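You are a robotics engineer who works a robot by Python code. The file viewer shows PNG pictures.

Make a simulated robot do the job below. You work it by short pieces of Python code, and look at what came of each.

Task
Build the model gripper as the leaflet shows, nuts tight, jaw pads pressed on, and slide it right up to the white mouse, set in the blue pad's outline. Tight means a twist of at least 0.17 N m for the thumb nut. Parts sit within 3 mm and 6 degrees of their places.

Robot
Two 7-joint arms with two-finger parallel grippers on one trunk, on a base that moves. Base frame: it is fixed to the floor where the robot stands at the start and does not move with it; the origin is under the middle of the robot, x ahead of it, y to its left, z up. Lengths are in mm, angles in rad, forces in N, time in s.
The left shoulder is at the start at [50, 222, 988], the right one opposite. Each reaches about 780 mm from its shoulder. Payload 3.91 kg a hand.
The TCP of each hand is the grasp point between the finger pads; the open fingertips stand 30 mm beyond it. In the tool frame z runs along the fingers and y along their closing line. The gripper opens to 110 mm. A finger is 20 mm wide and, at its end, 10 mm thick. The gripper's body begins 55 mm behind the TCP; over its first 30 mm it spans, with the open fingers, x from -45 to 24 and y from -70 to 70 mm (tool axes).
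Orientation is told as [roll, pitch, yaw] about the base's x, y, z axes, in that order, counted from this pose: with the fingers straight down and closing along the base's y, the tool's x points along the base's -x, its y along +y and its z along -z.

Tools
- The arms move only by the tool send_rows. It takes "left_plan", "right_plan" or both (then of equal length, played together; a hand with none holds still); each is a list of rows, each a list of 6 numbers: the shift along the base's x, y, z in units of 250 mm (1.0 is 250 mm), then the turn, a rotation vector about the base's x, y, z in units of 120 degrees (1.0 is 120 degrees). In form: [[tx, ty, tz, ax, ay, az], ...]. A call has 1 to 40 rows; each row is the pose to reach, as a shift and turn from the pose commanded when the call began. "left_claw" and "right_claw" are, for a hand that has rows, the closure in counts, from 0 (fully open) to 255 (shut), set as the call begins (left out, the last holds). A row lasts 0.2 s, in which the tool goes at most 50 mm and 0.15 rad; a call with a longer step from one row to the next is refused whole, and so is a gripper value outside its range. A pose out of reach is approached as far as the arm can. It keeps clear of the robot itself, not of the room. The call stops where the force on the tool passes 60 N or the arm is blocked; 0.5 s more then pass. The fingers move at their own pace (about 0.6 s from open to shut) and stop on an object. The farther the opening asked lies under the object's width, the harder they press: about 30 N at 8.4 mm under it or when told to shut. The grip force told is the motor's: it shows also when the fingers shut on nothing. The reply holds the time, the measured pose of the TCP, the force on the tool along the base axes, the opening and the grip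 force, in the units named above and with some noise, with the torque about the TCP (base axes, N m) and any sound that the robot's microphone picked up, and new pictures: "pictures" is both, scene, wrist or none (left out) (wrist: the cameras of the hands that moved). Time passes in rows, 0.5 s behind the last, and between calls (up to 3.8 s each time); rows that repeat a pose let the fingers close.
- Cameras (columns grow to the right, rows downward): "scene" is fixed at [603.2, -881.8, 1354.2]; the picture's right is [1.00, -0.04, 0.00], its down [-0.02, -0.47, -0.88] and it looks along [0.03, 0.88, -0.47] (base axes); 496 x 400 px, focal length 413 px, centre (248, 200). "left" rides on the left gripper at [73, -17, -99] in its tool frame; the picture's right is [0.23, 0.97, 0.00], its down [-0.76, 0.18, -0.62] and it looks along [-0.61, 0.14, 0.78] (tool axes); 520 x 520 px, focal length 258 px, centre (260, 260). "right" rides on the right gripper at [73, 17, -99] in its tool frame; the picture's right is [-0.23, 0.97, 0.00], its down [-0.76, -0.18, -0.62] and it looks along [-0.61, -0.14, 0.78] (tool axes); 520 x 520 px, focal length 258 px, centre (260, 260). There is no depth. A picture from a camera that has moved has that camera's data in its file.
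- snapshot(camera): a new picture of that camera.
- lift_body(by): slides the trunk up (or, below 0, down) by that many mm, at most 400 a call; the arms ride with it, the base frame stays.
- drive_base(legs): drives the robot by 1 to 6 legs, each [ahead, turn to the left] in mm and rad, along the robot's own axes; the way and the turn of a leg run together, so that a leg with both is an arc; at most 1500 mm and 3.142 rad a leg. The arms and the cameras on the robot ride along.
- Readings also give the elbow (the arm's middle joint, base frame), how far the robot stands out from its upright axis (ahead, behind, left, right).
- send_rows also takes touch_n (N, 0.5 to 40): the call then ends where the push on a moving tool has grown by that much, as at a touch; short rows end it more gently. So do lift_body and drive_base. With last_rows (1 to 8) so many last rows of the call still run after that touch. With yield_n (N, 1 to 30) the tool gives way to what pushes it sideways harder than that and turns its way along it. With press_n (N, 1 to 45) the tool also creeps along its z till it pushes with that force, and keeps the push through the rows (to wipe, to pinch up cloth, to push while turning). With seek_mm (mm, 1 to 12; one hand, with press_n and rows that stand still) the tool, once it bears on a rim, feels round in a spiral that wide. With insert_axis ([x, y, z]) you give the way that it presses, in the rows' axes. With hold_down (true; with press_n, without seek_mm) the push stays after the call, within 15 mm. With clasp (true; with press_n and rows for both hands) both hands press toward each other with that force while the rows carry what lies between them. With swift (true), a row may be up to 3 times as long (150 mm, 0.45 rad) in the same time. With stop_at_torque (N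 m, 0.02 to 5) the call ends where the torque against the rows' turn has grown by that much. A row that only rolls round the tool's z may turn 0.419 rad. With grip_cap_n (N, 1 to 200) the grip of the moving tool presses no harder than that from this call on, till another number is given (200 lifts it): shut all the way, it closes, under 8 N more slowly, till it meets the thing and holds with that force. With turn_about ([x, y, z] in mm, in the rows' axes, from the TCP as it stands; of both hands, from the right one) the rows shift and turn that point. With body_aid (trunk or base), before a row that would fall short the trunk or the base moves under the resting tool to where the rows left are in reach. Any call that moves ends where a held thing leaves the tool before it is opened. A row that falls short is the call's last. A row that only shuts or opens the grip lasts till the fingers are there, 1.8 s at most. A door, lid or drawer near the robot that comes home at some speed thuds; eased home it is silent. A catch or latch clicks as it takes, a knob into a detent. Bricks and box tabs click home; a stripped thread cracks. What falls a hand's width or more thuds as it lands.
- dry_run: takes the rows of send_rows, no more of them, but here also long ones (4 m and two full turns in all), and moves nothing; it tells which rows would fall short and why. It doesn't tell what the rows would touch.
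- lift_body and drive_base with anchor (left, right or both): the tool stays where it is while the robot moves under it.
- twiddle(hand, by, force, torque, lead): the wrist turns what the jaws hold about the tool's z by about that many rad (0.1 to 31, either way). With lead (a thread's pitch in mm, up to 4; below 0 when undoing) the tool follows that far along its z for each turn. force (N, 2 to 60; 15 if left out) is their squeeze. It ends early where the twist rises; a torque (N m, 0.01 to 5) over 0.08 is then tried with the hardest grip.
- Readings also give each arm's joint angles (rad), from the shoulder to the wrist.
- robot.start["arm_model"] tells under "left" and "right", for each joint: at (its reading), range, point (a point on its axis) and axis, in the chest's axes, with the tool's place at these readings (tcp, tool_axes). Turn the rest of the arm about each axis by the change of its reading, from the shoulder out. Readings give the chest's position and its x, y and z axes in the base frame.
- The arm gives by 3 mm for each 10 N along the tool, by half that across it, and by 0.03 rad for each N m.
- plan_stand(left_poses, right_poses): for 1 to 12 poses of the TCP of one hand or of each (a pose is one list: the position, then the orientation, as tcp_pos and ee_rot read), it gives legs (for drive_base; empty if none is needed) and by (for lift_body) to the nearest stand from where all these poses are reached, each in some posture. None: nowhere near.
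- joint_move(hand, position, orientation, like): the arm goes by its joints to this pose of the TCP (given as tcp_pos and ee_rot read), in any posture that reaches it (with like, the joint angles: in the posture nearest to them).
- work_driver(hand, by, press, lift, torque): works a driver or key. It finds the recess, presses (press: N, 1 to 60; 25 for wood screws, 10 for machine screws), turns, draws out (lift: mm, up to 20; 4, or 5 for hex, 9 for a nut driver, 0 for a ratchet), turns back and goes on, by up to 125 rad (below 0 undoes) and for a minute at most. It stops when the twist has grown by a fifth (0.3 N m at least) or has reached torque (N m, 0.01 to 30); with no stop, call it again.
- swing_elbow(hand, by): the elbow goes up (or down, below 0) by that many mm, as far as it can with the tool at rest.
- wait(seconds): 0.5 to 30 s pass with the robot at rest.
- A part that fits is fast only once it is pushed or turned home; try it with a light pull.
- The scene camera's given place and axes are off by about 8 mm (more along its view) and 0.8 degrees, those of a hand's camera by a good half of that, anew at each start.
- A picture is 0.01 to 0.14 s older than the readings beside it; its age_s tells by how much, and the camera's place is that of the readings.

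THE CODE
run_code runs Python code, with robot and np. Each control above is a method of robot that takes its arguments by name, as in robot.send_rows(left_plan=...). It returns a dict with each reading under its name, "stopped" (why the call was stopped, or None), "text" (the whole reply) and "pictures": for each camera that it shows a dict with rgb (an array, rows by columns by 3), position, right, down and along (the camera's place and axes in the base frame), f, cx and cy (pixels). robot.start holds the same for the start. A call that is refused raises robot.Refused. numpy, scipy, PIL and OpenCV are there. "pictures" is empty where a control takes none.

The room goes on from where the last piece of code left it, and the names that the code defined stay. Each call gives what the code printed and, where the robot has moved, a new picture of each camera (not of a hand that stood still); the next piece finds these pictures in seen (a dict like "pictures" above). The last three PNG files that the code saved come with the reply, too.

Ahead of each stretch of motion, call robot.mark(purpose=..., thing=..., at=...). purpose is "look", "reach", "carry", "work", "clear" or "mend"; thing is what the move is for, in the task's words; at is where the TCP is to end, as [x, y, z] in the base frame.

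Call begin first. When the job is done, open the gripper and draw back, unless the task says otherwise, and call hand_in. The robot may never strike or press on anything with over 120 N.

Request:
begin()

```text
The code runs in /workdir/runs/start0.
time_s: 0.0
left_tcp_pos: [452.5, 103.3, 1073.9]
left_ee_rot: [-0.001, -0.002, 0.0]
left_ft_force: [-0.1, 0.0, -0.4]
left_ft_torque: [-0.01, -0.04, -0.03]
left_width: 109.8
left_finger_force: 0.0
left_joint angles: [2.105, 0.358, -1.45, 1.222, -1.173, 2.011, -2.157]
left_elbow: [296.8, 308.2, 1135.0]
right_tcp_pos: [285.7, -186.1, 1138.6]
right_ee_rot: [0.001, 0.0, 0.0]
right_ft_force: [1.3, 0.6, -0.2]
right_ft_torque: [0.0, -0.03, 0.02]
right_width: 109.9
right_finger_force: 0.0
right_joint angles: [-0.143, 2.513, 0.929, 1.703, -0.501, 1.845, -2.297]
right_elbow: [98.0, -384.5, 1231.6]
trunk travel left (down, up): [-230.0, 253.0]
robot x, y, heading: [1.8, -0.1, 0.004]
stands out: [500.0, 293.0, 374.0, 458.0]
chest position: [1.0, -1.1, 988.4]
chest axes: [[1.0, 0.0, 0.0], [0.0, 1.0, 0.0], [0.0, 0.0, 1.0]]
at 0 s; pictures: scene, right, left
```

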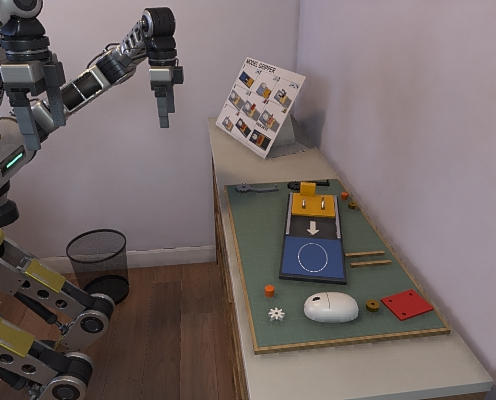

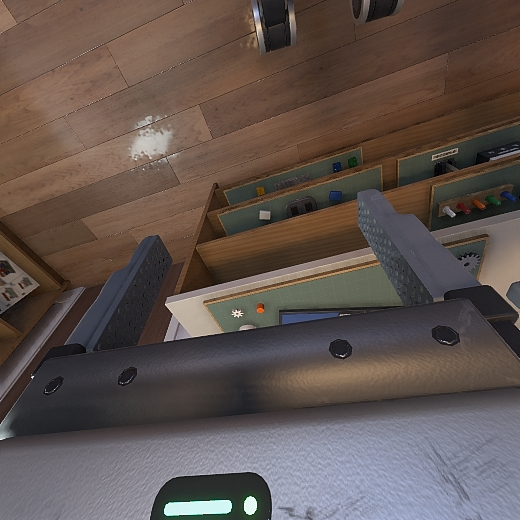

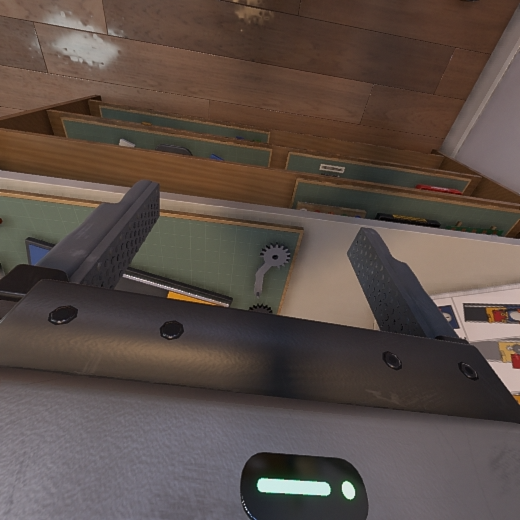

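```python
from PIL import Image
import cv2, json
print(robot.start.keys())
for k,v in robot.start['pictures'].items():
    print(k,{a:(b if a!='rgb' else b.shape) for a,b in v.items()})
print(robot.start['arm_model'])
def up(img,box,s,name):
    x0,y0,x1,y1=box
    im=Image.fromarray(np.asarray(img).astype(np.uint8)[y0:y1,x0:x1]).resize((int((x1-x0)*s),int((y1-y0)*s)),Image.LANCZOS); im.save(name)
ims=[robot.snapshot(camera='scene') for i in range(8)]
print(ims[0].keys())
avg=np.mean([i['pictures']['scene']['rgb'] for i in ims],0)
up(avg,(205,45,325,170),8,'a.png')
up(avg,(215,165,460,365),5,'b.png')
```

```text
dict_keys(['stopped', 'text', 'time_s', 'left_tcp_pos', 'left_ee_rot', 'left_ft_force', 'left_ft_torque', 'left_width', 'left_finger_force', 'left_joint angles', 'left_elbow', 'right_tcp_pos', 'right_ee_rot', 'right_ft_force', 'right_ft_torque', 'right_width', 'right_finger_force', 'right_joint angles', 'right_elbow', 'trunk travel left (down, up)', 'robot x, y, heading', 'stands out', 'chest position', 'chest axes', 'pictures', 'arm_model'])
scene {'position': array([ 603.2, -881.8, 1354.2]), 'right': array([ 0.9993, -0.0366,  0.    ]), 'down': array([-0.0174, -0.4734, -0.8807]), 'along': array([ 0.0323,  0.8801, -0.4738]), 'f': 413.4, 'cx': 248.0, 'cy': 200.0, 'age_s': 0.075, 'rgb': (400, 496, 3)}
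right {'position': array([ 213.3, -168.7, 1238. ]), 'right': array([0.2281, 0.9736, 0.0019]), 'down': array([ 0.7615, -0.1796,  0.6228]), 'along': array([ 0.6067, -0.1406, -0.7824]), 'f': 258.1, 'cx': 260.0, 'cy': 260.0, 'age_s': 0.022, 'rgb': (520, 520, 3)}
left {'position': array([ 378.1,   85.9, 1173.6]), 'right': array([-0.2287,  0.9735, -0.0014]), 'down': array([0.76  , 0.1794, 0.6246]), 'along': array([ 0.6083,  0.1417, -0.7809]), 'f': 258.1, 'cx': 260.0, 'cy': 260.0, 'age_s': 0.029, 'rgb': (520, 520, 3)}
{'left': {'at': [2.10469, 0.35797, -1.45072, 1.22156, -1.17216, 2.00992, -2.15723], 'range': [[-1.15192, 2.96706], [-0.40143, 2.56563], [-2.56563, 2.56563], [0.03491, 2.51327], [-2.86234, 2.86234], [-2.00713, 2.00713], [-3.00197, 3.00197]], 'point': [[50.0, 157.8, 0.0], [50.0, 222.2, 0.0], [122.0, 253.5, 42.6], [294.7, 307.9, 147.5], [354.3, 251.4, 193.8], [452.2, 103.8, 277.3], [452.3, 103.8, 222.3]], 'axis': [[0.0, -1.0, 0.0], [-0.5089, 0.0, 0.8608], [-0.8062, -0.3504, -0.4767], [0.5414, -0.1121, -0.8333], [-0.5, 0.7538, -0.4263], [0.8331, 0.5531, 0.001], [-0.0015, 0.0005, 1.0]], 'slides': [False, False, False, False, False, False, False], 'tcp': [452.5, 103.7, 87.3], 'tool_axes': [[-1.0, 0.0003, -0.0015], [0.0003, 1.0, -0.0005], [0.0015, -0.0005, -1.0]]}, 'right': {'at': [-0.14312, 2.51415, 0.92852, 1.70309, -0.50021, 1.84394, -2.29685], 'range': [[-1.15192, 2.96706], [-0.40143, 2.56563], [-2.56563, 2.56563], [0.03491, 2.51327], [-2.86234, 2.86234], [-2.00713, 2.00713], [-3.00197, 3.00197]], 'point': [[50.0, -157.8, 0.0], [50.0, -222.2, 0.0], [60.3, -274.7, 71.5], [97.6, -384.0, 246.0], [160.5, -327.6, 287.9], [285.6, -186.6, 340.9], [285.6, -186.5, 285.9]], 'axis': [[0.0, -1.0, 0.0], [-0.9898, 0.0, 0.1426], [0.1155, -0.5871, 0.8012], [-0.7424, 0.4849, 0.4623],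 [0.639, 0.72, 0.2708], [-0.7481, 0.6636, 0.0008], [0.0001, 0.0013, -1.0]], 'slides': [False, False, False, False, False, False, False], 'tcp': [285.6, -186.3, 150.9], 'tool_axes': [[-1.0, -0.0004, -0.0001], [-0.0004, 1.0, 0.0013], [0.0001, 0.0013, -1.0]]}}
dict_keys(['stopped', 'text', 'taken', 'pictures'])
at 0 s; pictures: a.png, b.png
```

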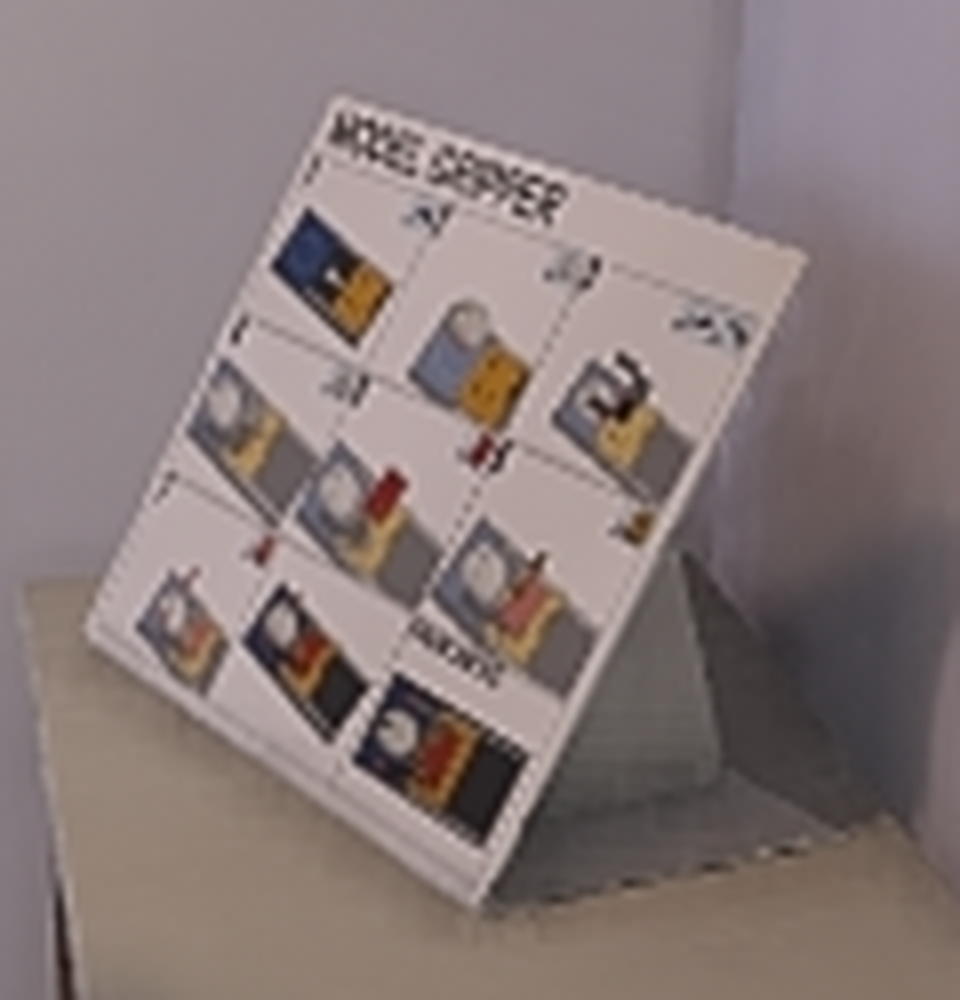

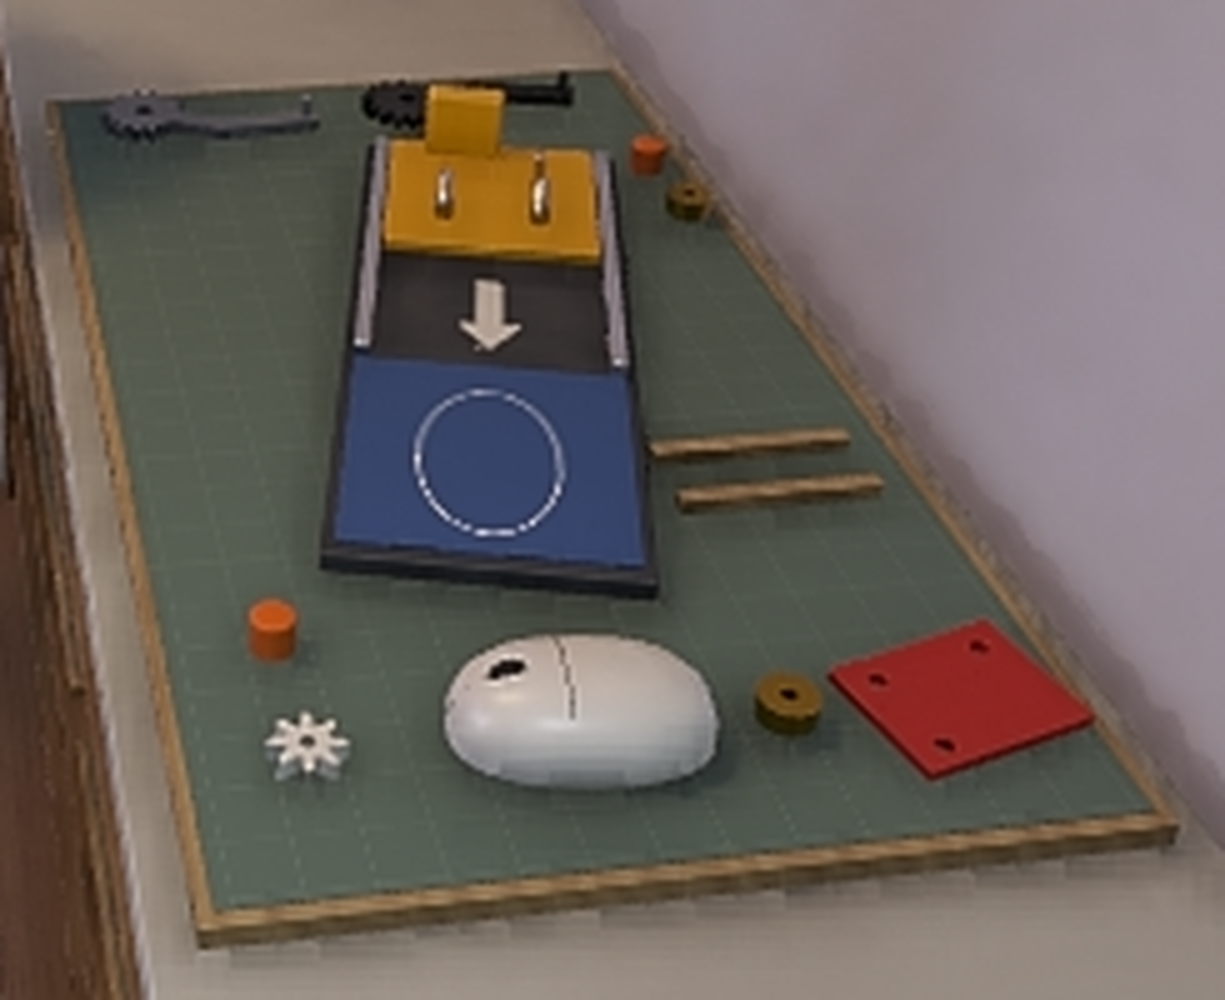

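```python
from scipy.spatial.transform import Rotation as Rot
np.set_printoptions(precision=3,suppress=True,linewidth=150)
def ray(c,u,v):
    d=np.array(c['along'])+np.array(c['right'])*(u-c['cx'])/c['f']+np.array(c['down'])*(v-c['cy'])/c['f']
    return np.array(c['position'],float),d/np.linalg.norm(d)
def onz(c,u,v,z):
    p,d=ray(c,u,v); return p+d*(z-p[2])/d[2]
def tri(*obs):
    A=np.zeros((3,3));b=np.zeros(3)
    for c,u,v in obs:
        p,d=ray(c,u,v);M=np.eye(3)-np.outer(d,d);A+=M;b+=M@p
    X=np.linalg.solve(A,b)
    return X,[float(np.linalg.norm(np.cross(X-ray(*o)[0],ray(*o)[1]))) for o in obs]
def proj(c,X):
    d=np.asarray(X,float)-c['position']; z=d@c['along']
    return np.stack([c['cx']+c['f']*(d@c['right'])/z,c['cy']+c['f']*(d@c['down'])/z],-1)
def snap(cam,n=6):
    L=[robot.snapshot(camera=cam)['pictures'][cam] for i in range(n)]
    c=dict(L[-1]); c['rgb']=np.mean([l['rgb'] for l in L],0)
    for k in ('position','right','down','along'): c[k]=np.mean([l[k] for l in L],0)
    return c
S0=snap('scene',12);R0=snap('right');L0=snap('left')
print(tri((S0,276.4,313),(R0,237,313)))
print(tri((S0,269.4,287.5),(R0,261,308)))
print(tri((S0,244,187),(L0,275,256)))
up(L0['rgb'],(180,180,520,420),3.5,'a.png')
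up(R0['rgb'],(180,220,520,360),3.5,'b.png')
print(np.std([i['pictures']['scene']['rgb'] for i in ims],0).mean())
```

```text
(array([ 674.171, -333.156,  830.95 ]), [0.704042383893799, 0.7040423838938105])
(array([ 665.997, -271.309,  835.729]), [0.4157847119960423, 0.4157847119961204])
(array([630.804, 170.586, 830.222]), [0.49510845914763385, 0.4951084591478253])
0.6908857718744289
at 0 s; pictures: a.png, b.png
```

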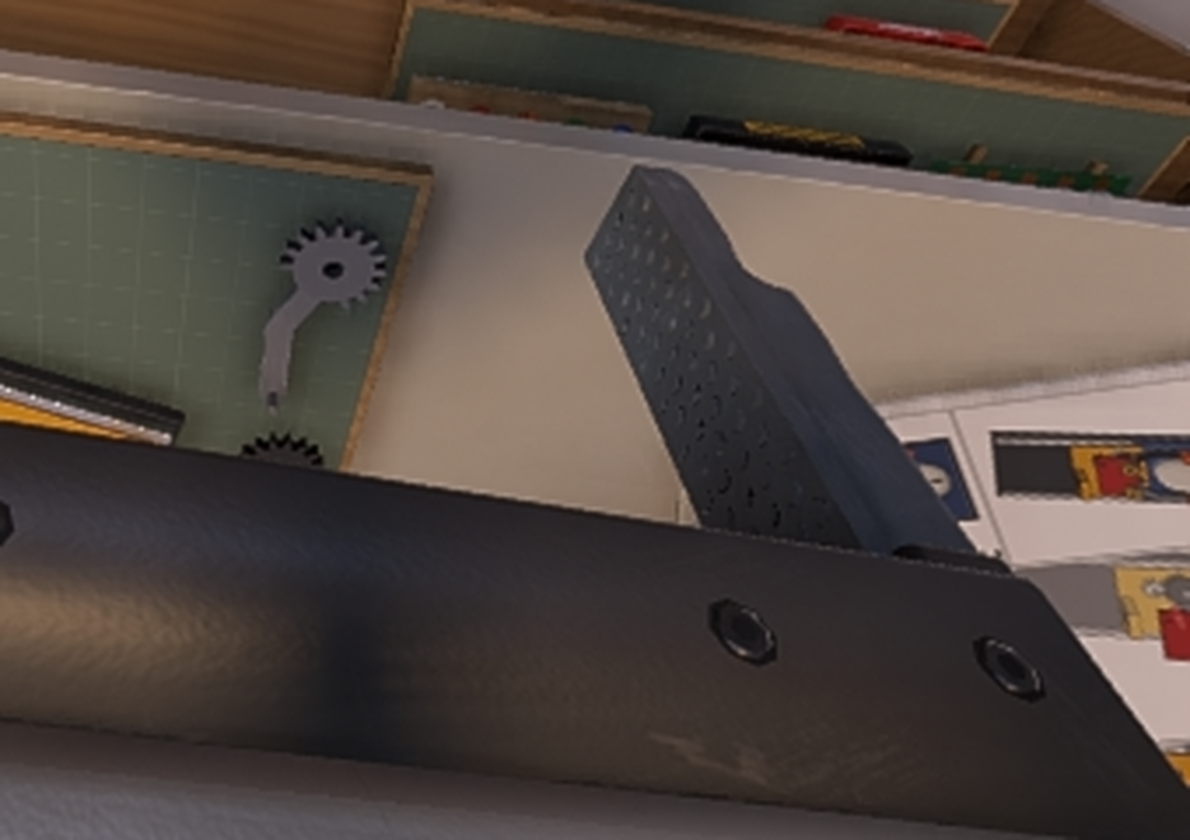

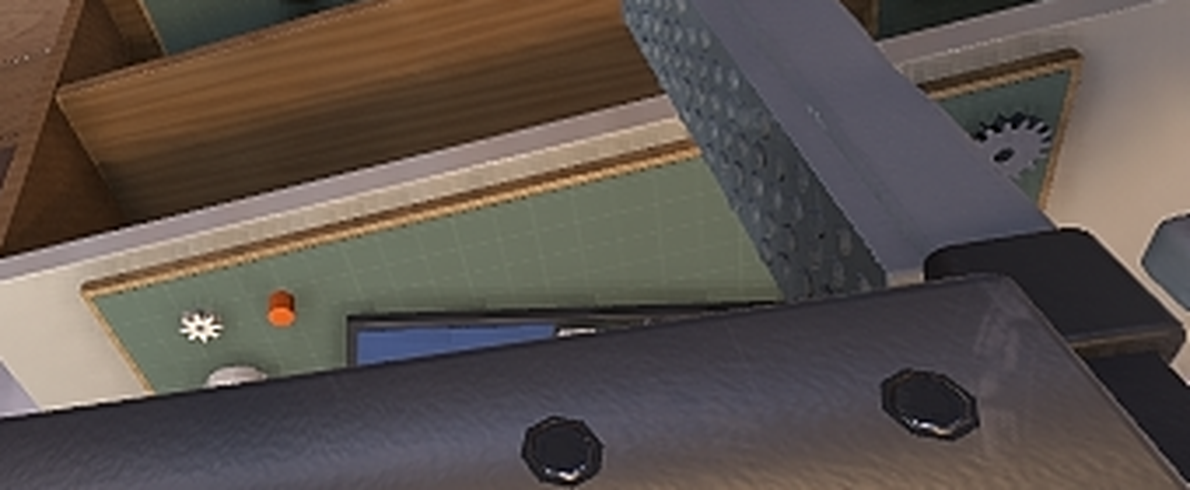

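```python
from PIL import ImageDraw
def ortho(c,z,xr,yr,s,name=None,grid=50,gain=1.0):
    # image up=+x, right=-y
    xs=np.arange(xr[1],xr[0],-1/s); ys=np.arange(yr[1],yr[0],-1/s)
    X,Y=np.meshgrid(xs,ys,indexing='ij')
    P=np.stack([X,Y,np.full_like(X,z)],-1)
    uv=proj(c,P).astype(np.float32)
    im=cv2.remap(np.asarray(c['rgb'],np.float32),uv[...,0]-0.5,uv[...,1]-0.5,cv2.INTER_CUBIC)
    im=np.clip(im*gain,0,255).astype(np.uint8)
    if name:
        I=Image.fromarray(im);D=ImageDraw.Draw(I,'RGBA')
        if grid:
            for x in range(int(np.ceil(xr[0]/grid)*grid),int(xr[1]),grid):
                r=(xr[1]-x)*s;D.line([(0,r),(I.width,r)],fill=(255,255,0,70));D.text((2,r),str(x),fill=(255,255,0,255))
            for y in range(int(np.ceil(yr[0]/grid)*grid),int(yr[1]),grid):
                q=(yr[1]-y)*s;D.line([(q,0),(q,I.height)],fill=(255,255,0,70));D.text((q+2,2),str(y),fill=(255,255,0,255))
        I.save(name)
    return im
ortho(S0,826,(540,1040),(-460,260),2,'a.png');
for n,(u,v) in dict(bl=(216,124),br=(265,158.5),back=(318,147)).items(): print(n,onz(S0,u,v,815))
for n,(u,v) in dict(t1=(208,118),t2=(246,399),w1=(324,158),w2=(493,382)).items(): print(n,onz(S0,u,v,815))
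```

```text
bl [530.843 795.082 815.   ]
br [708.329 413.937 815.   ]
back [907.605 514.564 815.   ]
t1 [493.345 880.406 815.   ]
t2 [ 614.665 -489.962  815.   ]
w1 [908.742 411.003 815.   ]
w2 [ 989.277 -474.992  815.   ]
at 0 s; pictures: a.png
```

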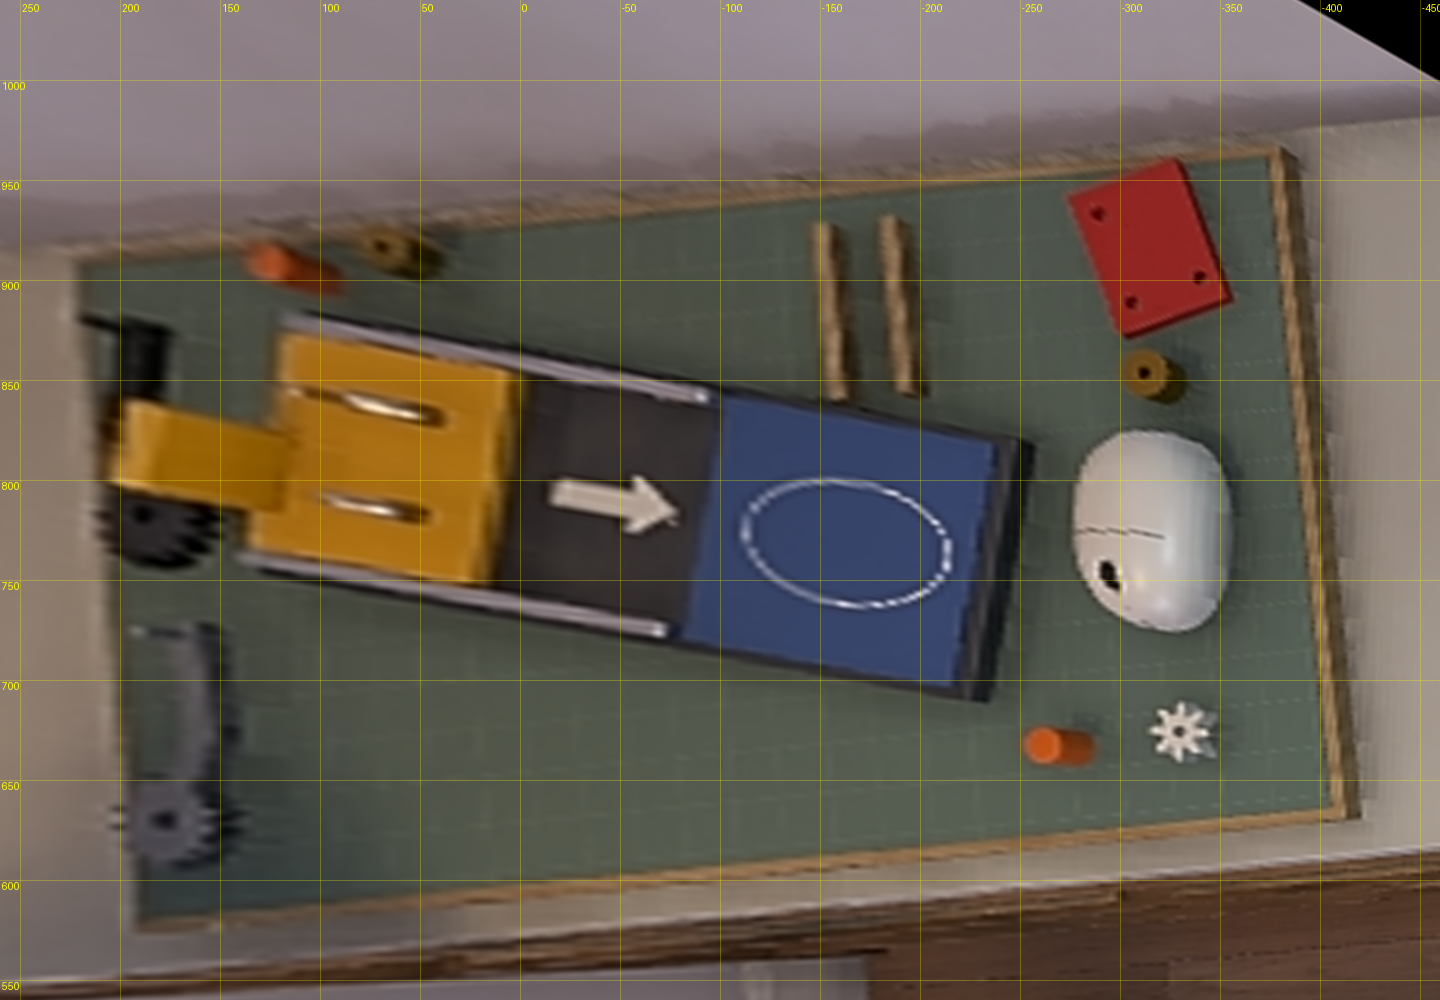

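```python
from scipy.optimize import least_squares
px=np.array([(205+87/8,45+632/8),(205+478/8,45+912/8),(205+808/8,45+252/8),(205+335/8,45+95/8)])
def lf(p):
    x,y,a,t,W,H=p
    e=np.array([np.cos(a),np.sin(a),0]);n=np.array([-e[1],e[0],0]);u=n*np.cos(t)+np.array([0,0,np.sin(t)])
    o=np.array([x,y,816]);return np.array([o,o+W*e,o+W*e+H*u,o+H*u])
r=least_squares(lambda p:(proj(S0,lf(p))-px).ravel(),[531,795,-1.1,1,420,300]);print(r.x,r.fun);LF=lf(r.x);print(LF)
R_0=np.diag([-1.,1,-1])
def rpy2R(e): return Rot.from_euler('xyz',e).as_matrix()@R_0
def R2rpy(R): return Rot.from_matrix(R@R_0.T).as_euler('xyz')
AM=robot.start['arm_model']
def fk(hand,q,full=False):
    m=AM[hand];R=np.eye(3);t=np.zeros(3);pts=[]
    for i in range(7):
        a=np.array(m['axis'][i]);a=a/np.linalg.norm(a);p=np.array(m['point'][i])
        pts.append(R@p+t)
        Ri=Rot.from_rotvec(a*(q[i]-m['at'][i])).as_matrix()
        t=R@(p-Ri@p)+t;R=R@Ri
    T=R@np.array(m['tcp'])+t;RR=R@np.array(m['tool_axes']).T
    return (T,RR,np.array(pts)) if full else (T,RR)
P=np.array(AM['left']['point']);print([np.linalg.norm(P[i]-P[j]) for i,j in((1,3),(3,5))],np.linalg.norm(P[5]-AM['left']['tcp']))
print(robot.plan_stand(left_poses=[[905,100,850,0,0,0],[630,170,850,0,0,0],[800,50,870,0,0,0]],right_poses=[[915,-315,850,0,0,0],[670,-330,850,0,0,0],[800,-50,870,0,0,0]]))
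```

```text
[530.179 791.874  -1.139   1.058 422.824 296.298] [-0.031  0.046  0.025 -0.037 -0.023  0.074  0.029 -0.092]
[[ 530.179  791.874  816.   ]
 [ 707.01   407.803  816.   ]
 [ 839.153  468.643 1074.126]
 [ 662.322  852.715 1074.126]]
[np.float64(298.2931946927385), np.float64(288.63662276294735)] 190.00026315771248
{'stopped': None, 'text': 'legs: None\nby: None', 'legs': None, 'by': None, 'pictures': {}}
at 0 s; pictures: scene
```

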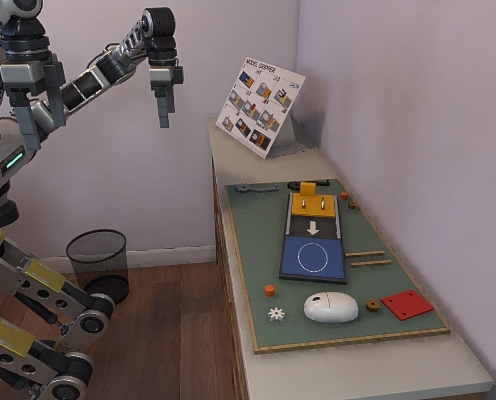

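```python
for kw in [dict(left_poses=[[905,100,850,0,0,0]]),dict(left_poses=[[910,50,850,0,0,0]]),dict(right_poses=[[915,-315,850,0,0,0]]),dict(right_poses=[[800,50,870,0,0,0]]),
 dict(left_poses=[[630,170,850,0,0,0],[800,50,870,0,0,0]]),dict(left_poses=[[800,-50,870,0,0,0]],right_poses=[[800,-50,870,0,0,0]]),dict(left_poses=[[850,200,850,0,0,0]]),dict(left_poses=[[880,200,850,0,0,0]]),dict(left_poses=[[905,100,850,0,-0.4,0]])]:
    print(kw,robot.plan_stand(**kw)['text'])
up(S0['rgb'],(0,0,250,400),3,'a.png')
```

```text
{'left_poses': [[905, 100, 850, 0, 0, 0]]} legs: [[225.0, 0.0], [0.0, -1.047]]
by: 0.0
{'left_poses': [[910, 50, 850, 0, 0, 0]]} legs: [[0.0, -0.644], [375.0, 0.0], [0.0, 0.12]]
by: 0.0
{'right_poses': [[915, -315, 850, 0, 0, 0]]} legs: [[0.0, -0.644], [375.0, 0.0], [0.0, 1.168]]
by: 0.0
{'right_poses': [[800, 50, 870, 0, 0, 0]]} legs: [[0.0, 0.321], [237.2, 0.0], [0.0, 0.202]]
by: 0.0
{'left_poses': [[630, 170, 850, 0, 0, 0], [800, 50, 870, 0, 0, 0]]} legs: [[0.0, -0.644], [375.0, 0.0], [0.0, 0.644]]
by: 0.0
{'left_poses': [[800, -50, 870, 0, 0, 0]], 'right_poses': [[800, -50, 870, 0, 0, 0]]} legs: [[0.0, -0.644], [375.0, 0.0], [0.0, 0.906]]
by: 100.0
{'left_poses': [[850, 200, 850, 0, 0, 0]]} legs: [[225.0, 0.0], [0.0, -0.524]]
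by: 0.0
{'left_poses': [[880, 200, 850, 0, 0, 0]]} legs: [[225.0, 0.0], [0.0, -1.047]]
by: 0.0
{'left_poses': [[905, 100, 850, 0, -0.4, 0]]} legs: [[225.0, 0.0], [0.0, -0.524]]
by: 0.0
at 0 s; pictures: scene, a.png
```

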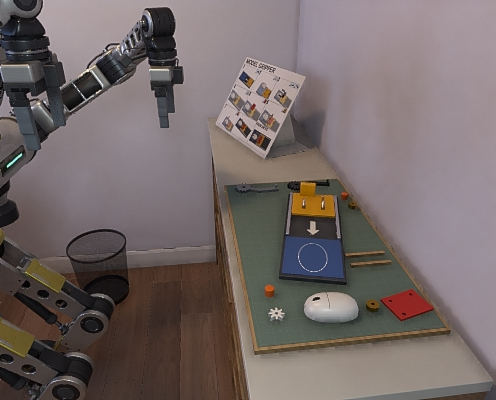

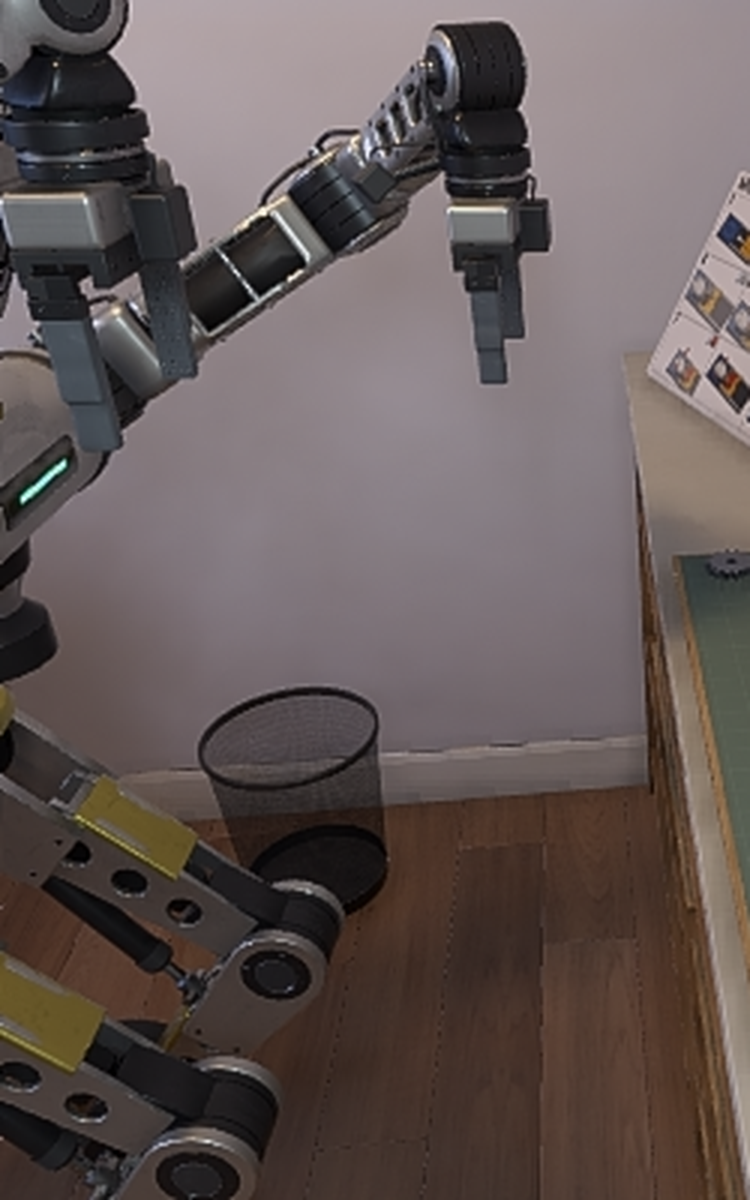

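```python
print(tri((S0,92,372),(R0,275,50)),tri((S0,113,308),(R0,378,20)))
CAMT={}
for h,c in (('left',L0),('right',R0)):
    R=rpy2R(robot.start[h+'_ee_rot']);p=np.array(robot.start[h+'_tcp_pos'])
    CAMT[h]=dict(position=R.T@(c['position']-p),right=R.T@c['right'],down=R.T@c['down'],along=R.T@c['along']);print(CAMT[h])
def camat(h,p,R):
    t=CAMT[h];return dict(position=p+R@t['position'],right=R@t['right'],down=R@t['down'],along=R@t['along'],f=258.1,cx=260,cy=260)
e=(LF[1]-LF[0]);e/=np.linalg.norm(e);u=LF[3]-LF[0];u/=np.linalg.norm(u);nL=np.cross(e,u);cL=LF.mean(0);print(nL,cL)
eL,uL=e,u
def lookpose(h,campos,target,pix,updir):
    t=CAMT[h];d=t['along']+t['right']*(pix[0]-260)/258.1+t['down']*(pix[1]-260)/258.1;d/=np.linalg.norm(d)
    w=np.array(target,float)-campos;w/=np.linalg.norm(w)
    def fr(a,b):
        b=b-a*(a@b);b/=np.linalg.norm(b);return np.stack([a,b,np.cross(a,b)],1)
    R=fr(w,np.array(updir,float))@fr(d,np.array([1.,0,0])).T
    return campos-R@t['position'],R
p1,R1=lookpose('left',cL+nL*310+uL*30,cL,(270,135),-uL)
c=camat('left',p1,R1);print(p1,R2rpy(R1),proj(c,LF))
I=Image.fromarray(L0['rgb'].astype(np.uint8));D=ImageDraw.Draw(I)
for k in range(4):
    D.line([tuple(proj(c,LF[0]+uL*(10+85*k))),tuple(proj(c,LF[1]+uL*(10+85*k)))],fill='red')
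    D.line([tuple(proj(c,LF[0]+eL*140*k)),tuple(proj(c,LF[3]+eL*140*k))],fill='red')
I.save('a.png')
```

```text
(array([ 217.513, -128.252,  443.057]), [4.522733078394284, 4.522733078394316]) (array([216.872, 106.443, 447.536]), [2.2147754587809825, 2.2147754587810504])
{'position': array([ 74.2  , -17.5  , -99.831]), 'right': array([ 0.229,  0.974, -0.   ]), 'down': array([-0.761,  0.179, -0.623]), 'along': array([-0.607,  0.142,  0.782])}
{'position': array([ 72.4  ,  17.499, -99.383]), 'right': array([-0.228,  0.974, -0.001]), 'down': array([-0.762, -0.179, -0.623]), 'along': array([-0.607, -0.141,  0.782])}
[-0.791 -0.364  0.491] [684.666 630.259 945.063]
[ 560.939  583.029 1100.529] [-0.086 -0.753  0.431] [[ 525.125   27.27 ]
 [  68.956 -125.469]
 [  71.336  218.869]
 [ 393.936  295.593]]
at 0 s; pictures: a.png
```

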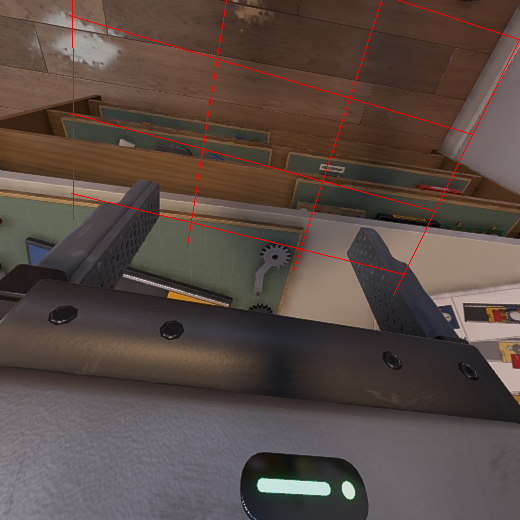

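```python
def campose(h,pos,right,down):
    t=CAMT[h];A=np.stack([t['right'],t['down'],t['along']],1);B=np.stack([right,down,np.cross(right,down)],1)
    R=Rot.from_matrix(B@A.T).as_matrix();return pos-R@t['position'],R
CMD={h:[np.array(robot.start[h+'_tcp_pos'],float),rpy2R([0,0,0])] for h in('left','right')}
LAST=robot.start
def path(p0,R0,wps,v=40,w=0.13,ease=True):
    # wps: list of (p,R); rounded corners, eased ends
    Ps=[np.array(p0,float)]+[np.array(a,float) for a,b in wps];Rs=[R0]
    for a,b in wps: Rs.append(Rs[-1] if b is None else b)
    rv=[Rot.from_matrix(r@R0.T).as_rotvec() for r in Rs]
    K=np.array([np.r_[p,r] for p,r in zip(Ps,rv)])
    dur=[max(np.linalg.norm(K[i+1,:3]-K[i,:3])/v,np.linalg.norm(K[i+1,3:]-K[i,3:])/w,1e-3) for i in range(len(K)-1)]
    T=np.r_[0,np.cumsum(dur)]
    n=int(np.ceil(T[-1]+(1.0 if ease and T[-1]>1 else 0)));n=max(n,1)
    sp=np.ones(n)
    if ease and n>2: sp[0]=sp[-1]=0.5
    s=np.cumsum(sp)/sp.sum()*T[-1]
    f=lambda t:np.array([np.interp(t,T,K[:,j]) for j in range(6)])
    out=[]
    for i,t in enumerate(s):
        hh=min(0.6,t,T[-1]-t);k=(f(t-hh)+f(t)+f(t+hh))/3
        out.append((k[:3],Rot.from_rotvec(k[3:]).as_matrix()@R0))
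    return out
def torows(h,poses):
    p0,R0=CMD[h]
    return [list(map(float,np.r_[(p-p0)/250,Rot.from_matrix(R@R0.T).as_rotvec()/np.radians(120)])) for p,R in poses]
def meas(h,r=None):
    r=r or LAST;return np.array(r[h+'_tcp_pos'],float),rpy2R(r[h+'_ee_rot'])
def rep(r,hs):
    print('t',r['time_s'],'stopped:',r['stopped'],{k:r[k] for k in r if k not in robot.start and k!='pictures'})
    for h in hs: print(' ',h,r[h+'_tcp_pos'],r[h+'_ee_rot'],'F',r[h+'_ft_force'],'T',r[h+'_ft_torque'],'w',r[h+'_width'],'g',r[h+'_finger_force'],'\n   q',r[h+'_joint angles'],'elb',r[h+'_elbow'],'chest',r['chest position'],'cmd',CMD[h][0])
def send(plans,claws={},quiet=False,**kw):
    global LAST
    n=max(len(v) for v in plans.values());a={}
    for h,ps in plans.items():
        ps=ps+[ps[-1]]*(n-len(ps));a[h+'_plan']=torows(h,ps)
        if claws.get(h) is not None:a[h+'_claw']=int(round(claws[h]))
    r=robot.send_rows(**a,**kw);LAST=r
    for h,ps in plans.items():
        pm,Rm=meas(h,r)
        if r['stopped'] or any(k in kw for k in('press_n','yield_n')) or np.linalg.norm(pm-ps[-1][0])>6: CMD[h]=[pm,Rm]
        else: CMD[h]=[ps[-1][0].copy(),ps[-1][1].copy()]
    if not quiet: rep(r,plans.keys())
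    return r
def W2C(w): return float(np.clip(255*(1-w/110),0,255))
def go(h,wps,width=None,v=40,w=0.13,hold=0,**kw):
    ps=path(*CMD[h],wps,v,w);ps+= [ps[-1]]*hold
    return send({h:ps},{h:None if width is None else W2C(width)},**kw)
def dry(h,wps,v=40,w=0.13):
    print(robot.dry_run(**{h+'_plan':torows(h,path(*CMD[h],wps,v,w))})['text'])
p1,R1=campose('left',cL+nL*280+uL*138+eL*60,-eL,uL)
print(p1,R2rpy(R1),proj(camat('left',p1,R1),LF))
dry('left',[(p1,R1)])
```

```text
[ 647.92   547.361 1138.83 ] [ 0.092 -0.374  0.183] [[510.198  -3.783]
 [120.423  -3.759]
 [120.416 269.355]
 [510.195 269.348]]
left hand would fall short: row 8, 9, 10, 11, 12, 13, 14 (row 8: joint 7 at its end (1 is at the shoulder); short by 7.0 mm and 0.0 rad; no clear posture reaches the last pose from here; it does with the base 200.0 mm ahead and 0.0 to the left and the trunk moved by 150.0; with body_aid the robot looks for a place from which the rows are in reach)
at 0 s; pictures: scene
```

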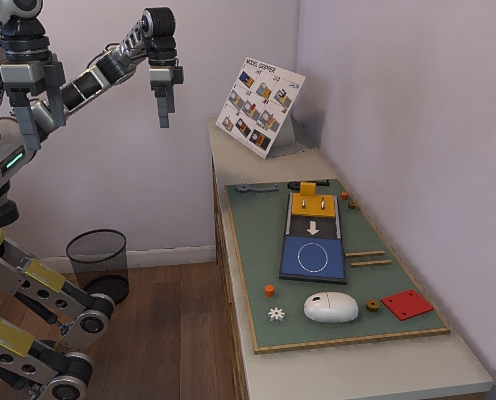

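```python
robot.mark(purpose='reach',thing='the model gripper kit on the table',at=[452,103,1204])
r=robot.lift_body(by=130);LAST=r;print(r['text'])
S1=snap('scene');Rr=snap('right')
up(S1['rgb'],(0,150,250,400),4,'a.png');up(Rr['rgb'],(150,0,450,150),4,'b.png')
```

```text
time_s: 2.1
left_tcp_pos: [452.7, 103.3, 1203.9]
left_ee_rot: [-0.001, -0.002, 0.0]
left_ft_force: [0.0, 0.1, 0.1]
left_ft_torque: [-0.01, -0.02, -0.01]
left_width: 109.8
left_finger_force: 0.1
left_joint angles: [2.105, 0.36, -1.454, 1.225, -1.171, 2.007, -2.157]
left_elbow: [294.6, 310.0, 1263.0]
right_tcp_pos: [286.6, -187.0, 1268.9]
right_ee_rot: [0.001, 0.0, 0.0]
right_ft_force: [-0.1, 0.2, 1.3]
right_ft_torque: [-0.01, 0.01, 0.03]
right_width: 109.9
right_finger_force: 0.0
right_joint angles: [-0.143, 2.512, 0.929, 1.705, -0.501, 1.843, -2.295]
right_elbow: [98.7, -386.1, 1363.1]
trunk travel left (down, up): [-360.0, 123.0]
robot x, y, heading: [1.8, -0.1, 0.004]
stands out: [500.0, 293.0, 375.0, 458.0]
chest position: [-0.2, 0.8, 1117.6]
chest axes: [[1.0, 0.0, -0.0001], [0.0, 1.0, 0.0], [0.0001, 0.0, 1.0]]
at 2 s; pictures: scene, right, left, a.png, b.png
```

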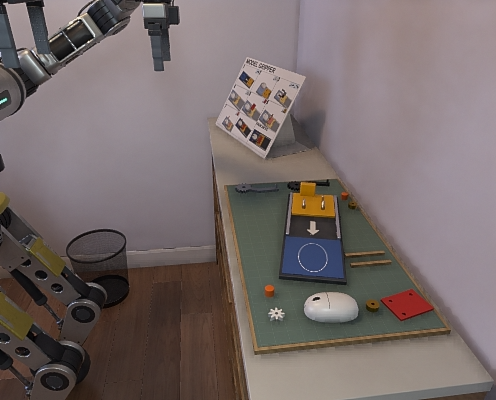

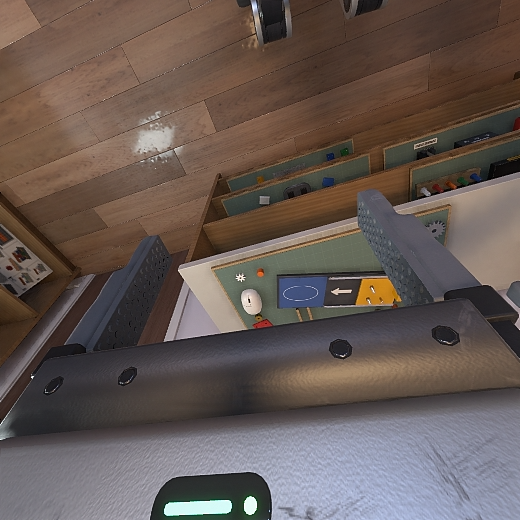

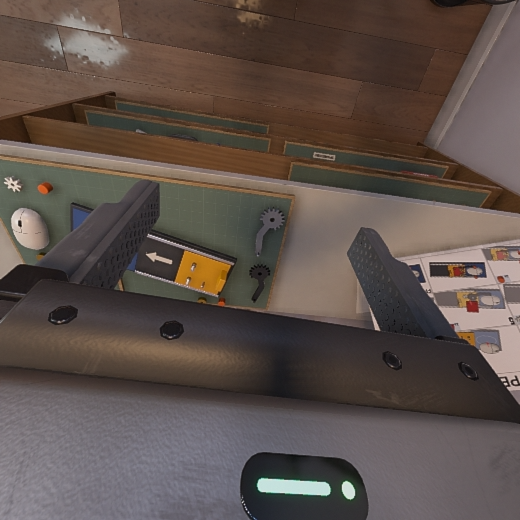

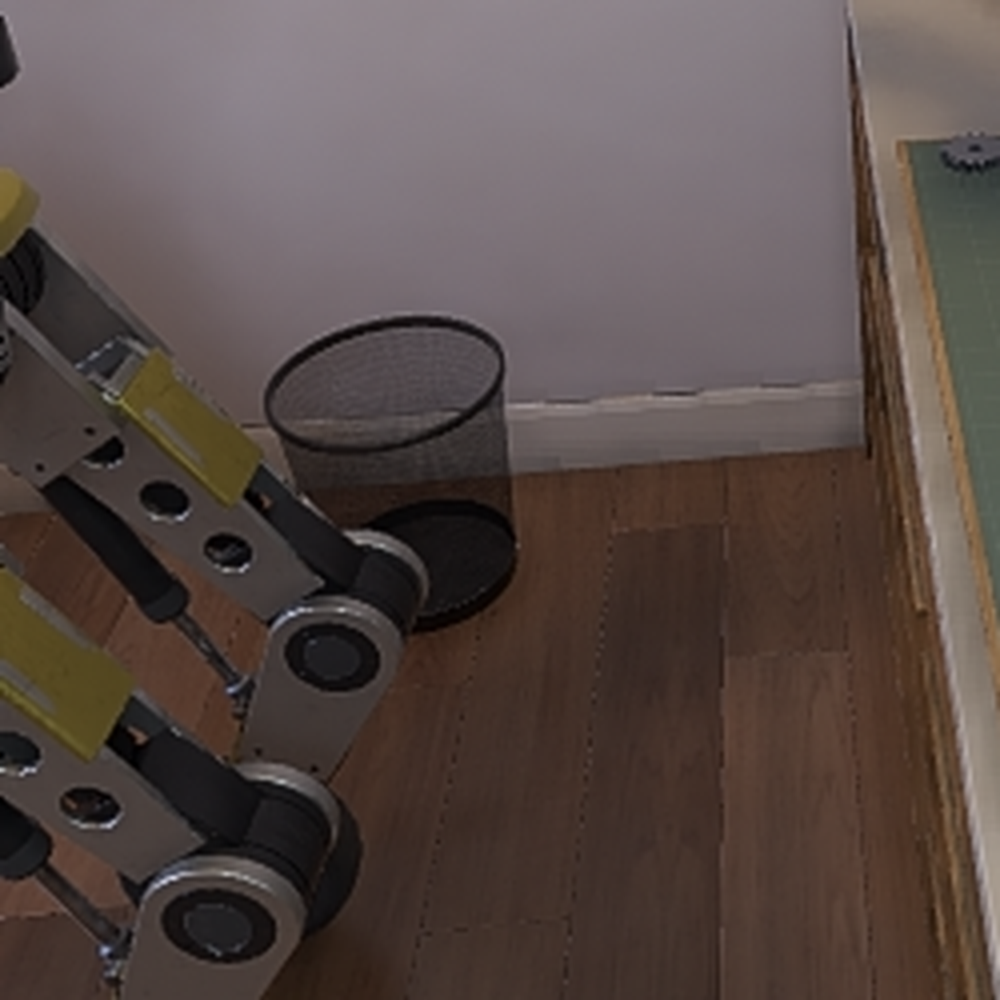

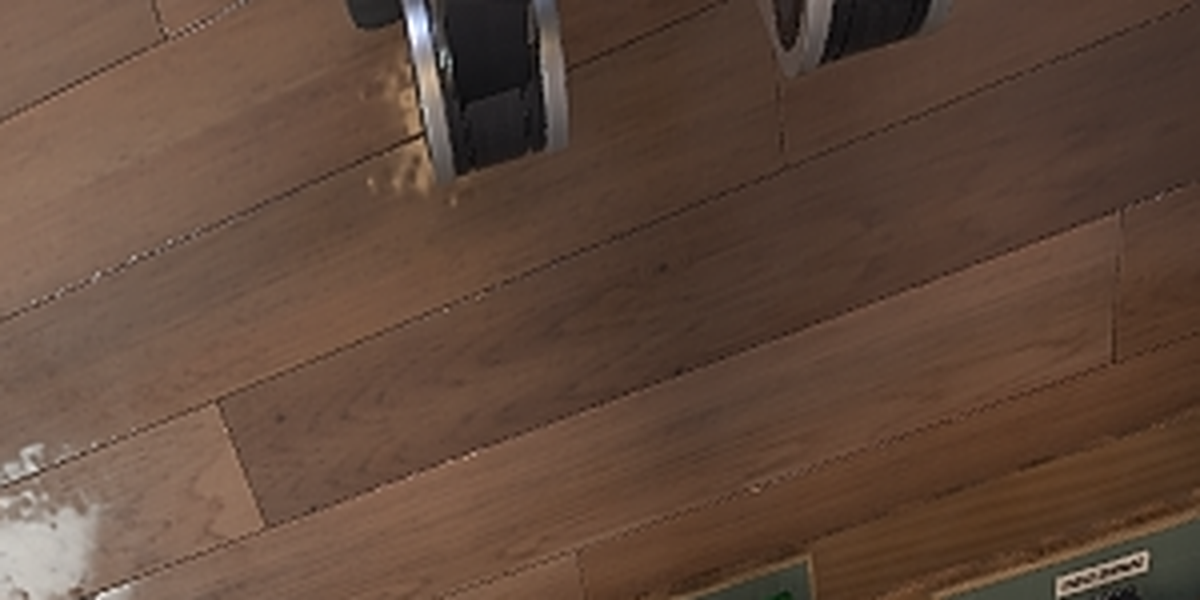

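```python
Ll=snap('left')
print('knee R',tri((S1,341/4,150+833/4),(Rr,150+560/4,148/4)),tri((S1,307/4,150+922/4),(Rr,150+443/4,183/4)))
print('knee L',tri((S1,404/4,150+652/4),(Rr,150+793/4,76/4)))
# cabinet front: floor line and shelves
for c,u,v in((Rr,150+1200/4,448/4),(Rr,218,175),(Ll,111,93),(Ll,426,146)): print('floor line',onz(c,u,v,0))
print('shelf',tri((L0,0,131),(Ll,25,119)))
print('tray corner',tri((L0,296,178),(Ll,290,163)),tri((L0,288,152),(Ll,285,142)),tri((L0,270,131),(Ll,269,125)))
print('mat corner',tri((L0,303.5,229),(Ll,293.5,196),(S0,224.5,185.5)))
print('table edge',onz(Ll,260,177,815),onz(L0,260,204,815))
up(Ll['rgb'],(0,60,520,330),3,'a.png')
```

```text
knee R (array([194.373, -81.57 , 446.384]), [3.354277722539841, 3.354277722539826]) (array([ 196.727, -161.474,  456.651]), [0.6416813551823501, 0.6416813551823534])
knee L (array([196.123,  68.84 , 465.268]), [0.8817721145980685, 0.8817721145980125])
floor line [620.365 647.493  -0.   ]
floor line [ 657.444 -501.229    0.   ]
floor line [ 647.07  -500.902    0.   ]
floor line [530.206 937.26    0.   ]
shelf (array([ 732.433, -647.255,  317.102]), [7.188331452815563, 7.1883314528156905])
tray corner (array([609.221, 236.848, 499.481]), [1.0007940043746453, 1.0007940043746126]) (array([603.753, 233.933, 284.801]), [1.3659152240964876, 1.3659152240965011]) (array([614.799, 184.058,  -6.889]), [1.306880163179994, 1.3068801631800016])
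mat corner (array([575.608, 202.607, 820.579]), [0.5334660389604514, 1.5775745608631486, 1.4063993708264166])
table edge [556.998 129.215 815.   ] [551.606 126.117 815.   ]
at 2 s; pictures: a.png
```

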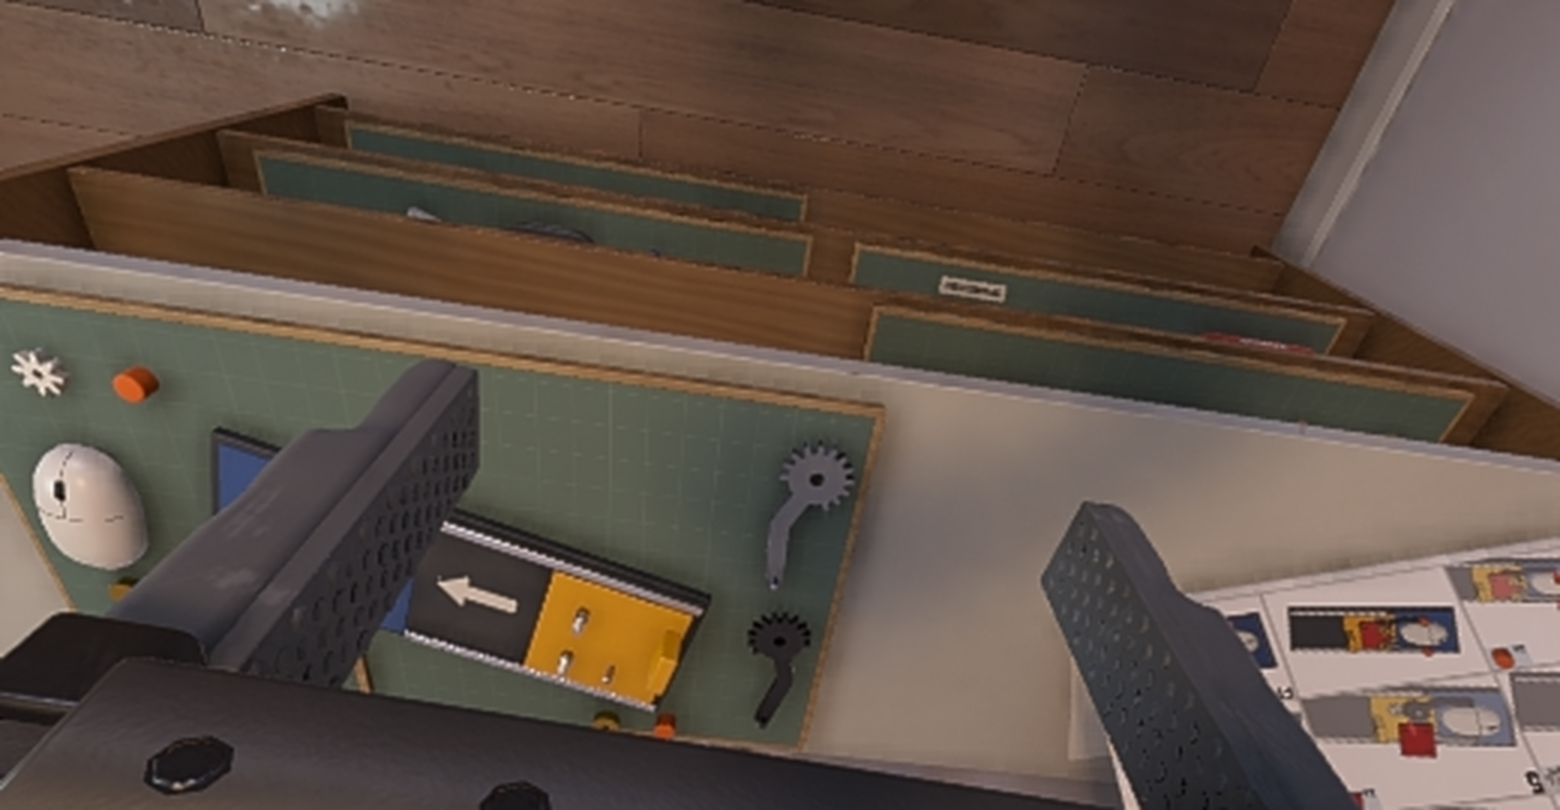

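```python
robot.mark(purpose='reach',thing='the model gripper kit on the table',at=[797,103,1204])
r=robot.drive_base(legs=[[345,0]]);LAST=r;print(r['text'])
for h in CMD: CMD[h]=list(meas(h))
L2=snap('left');R2=snap('right');S2=snap('scene')
up(L2['rgb'],(0,0,520,330),3,'a.png');up(R2['rgb'],(100,60,520,330),3.5,'b.png')
```

```text
time_s: 8.6
left_tcp_pos: [750.7, 103.1, 1203.4]
left_ee_rot: [-0.001, -0.002, 0.0]
left_ft_force: [-0.7, 0.5, 0.4]
left_ft_torque: [0.0, -0.02, 0.03]
left_width: 109.8
left_finger_force: 0.0
left_joint angles: [2.105, 0.36, -1.452, 1.222, -1.171, 2.009, -2.157]
left_elbow: [592.9, 307.8, 1262.9]
right_tcp_pos: [584.9, -186.1, 1268.7]
right_ee_rot: [0.001, 0.0, 0.0]
right_ft_force: [0.7, 0.2, -0.2]
right_ft_torque: [-0.01, -0.01, 0.0]
right_width: 109.9
right_finger_force: 0.1
right_joint angles: [-0.143, 2.513, 0.929, 1.703, -0.501, 1.845, -2.297]
right_elbow: [396.3, -384.6, 1365.9]
trunk travel left (down, up): [-360.0, 123.0]
robot x, y, heading: [296.3, -2.1, -0.001]
stands out: [499.0, 293.0, 375.0, 458.0]
chest position: [298.1, -0.5, 1119.1]
chest axes: [[1.0, 0.0, 0.0], [0.0, 1.0, 0.0], [0.0, 0.0, 1.0]]
stops so far: 1
stopped in leg 1: the robot was blocked (the scanner: something stands in the base's way); the commanded pose is now the measured one
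at 9 s; pictures: scene, right, left, a.png, b.png
```

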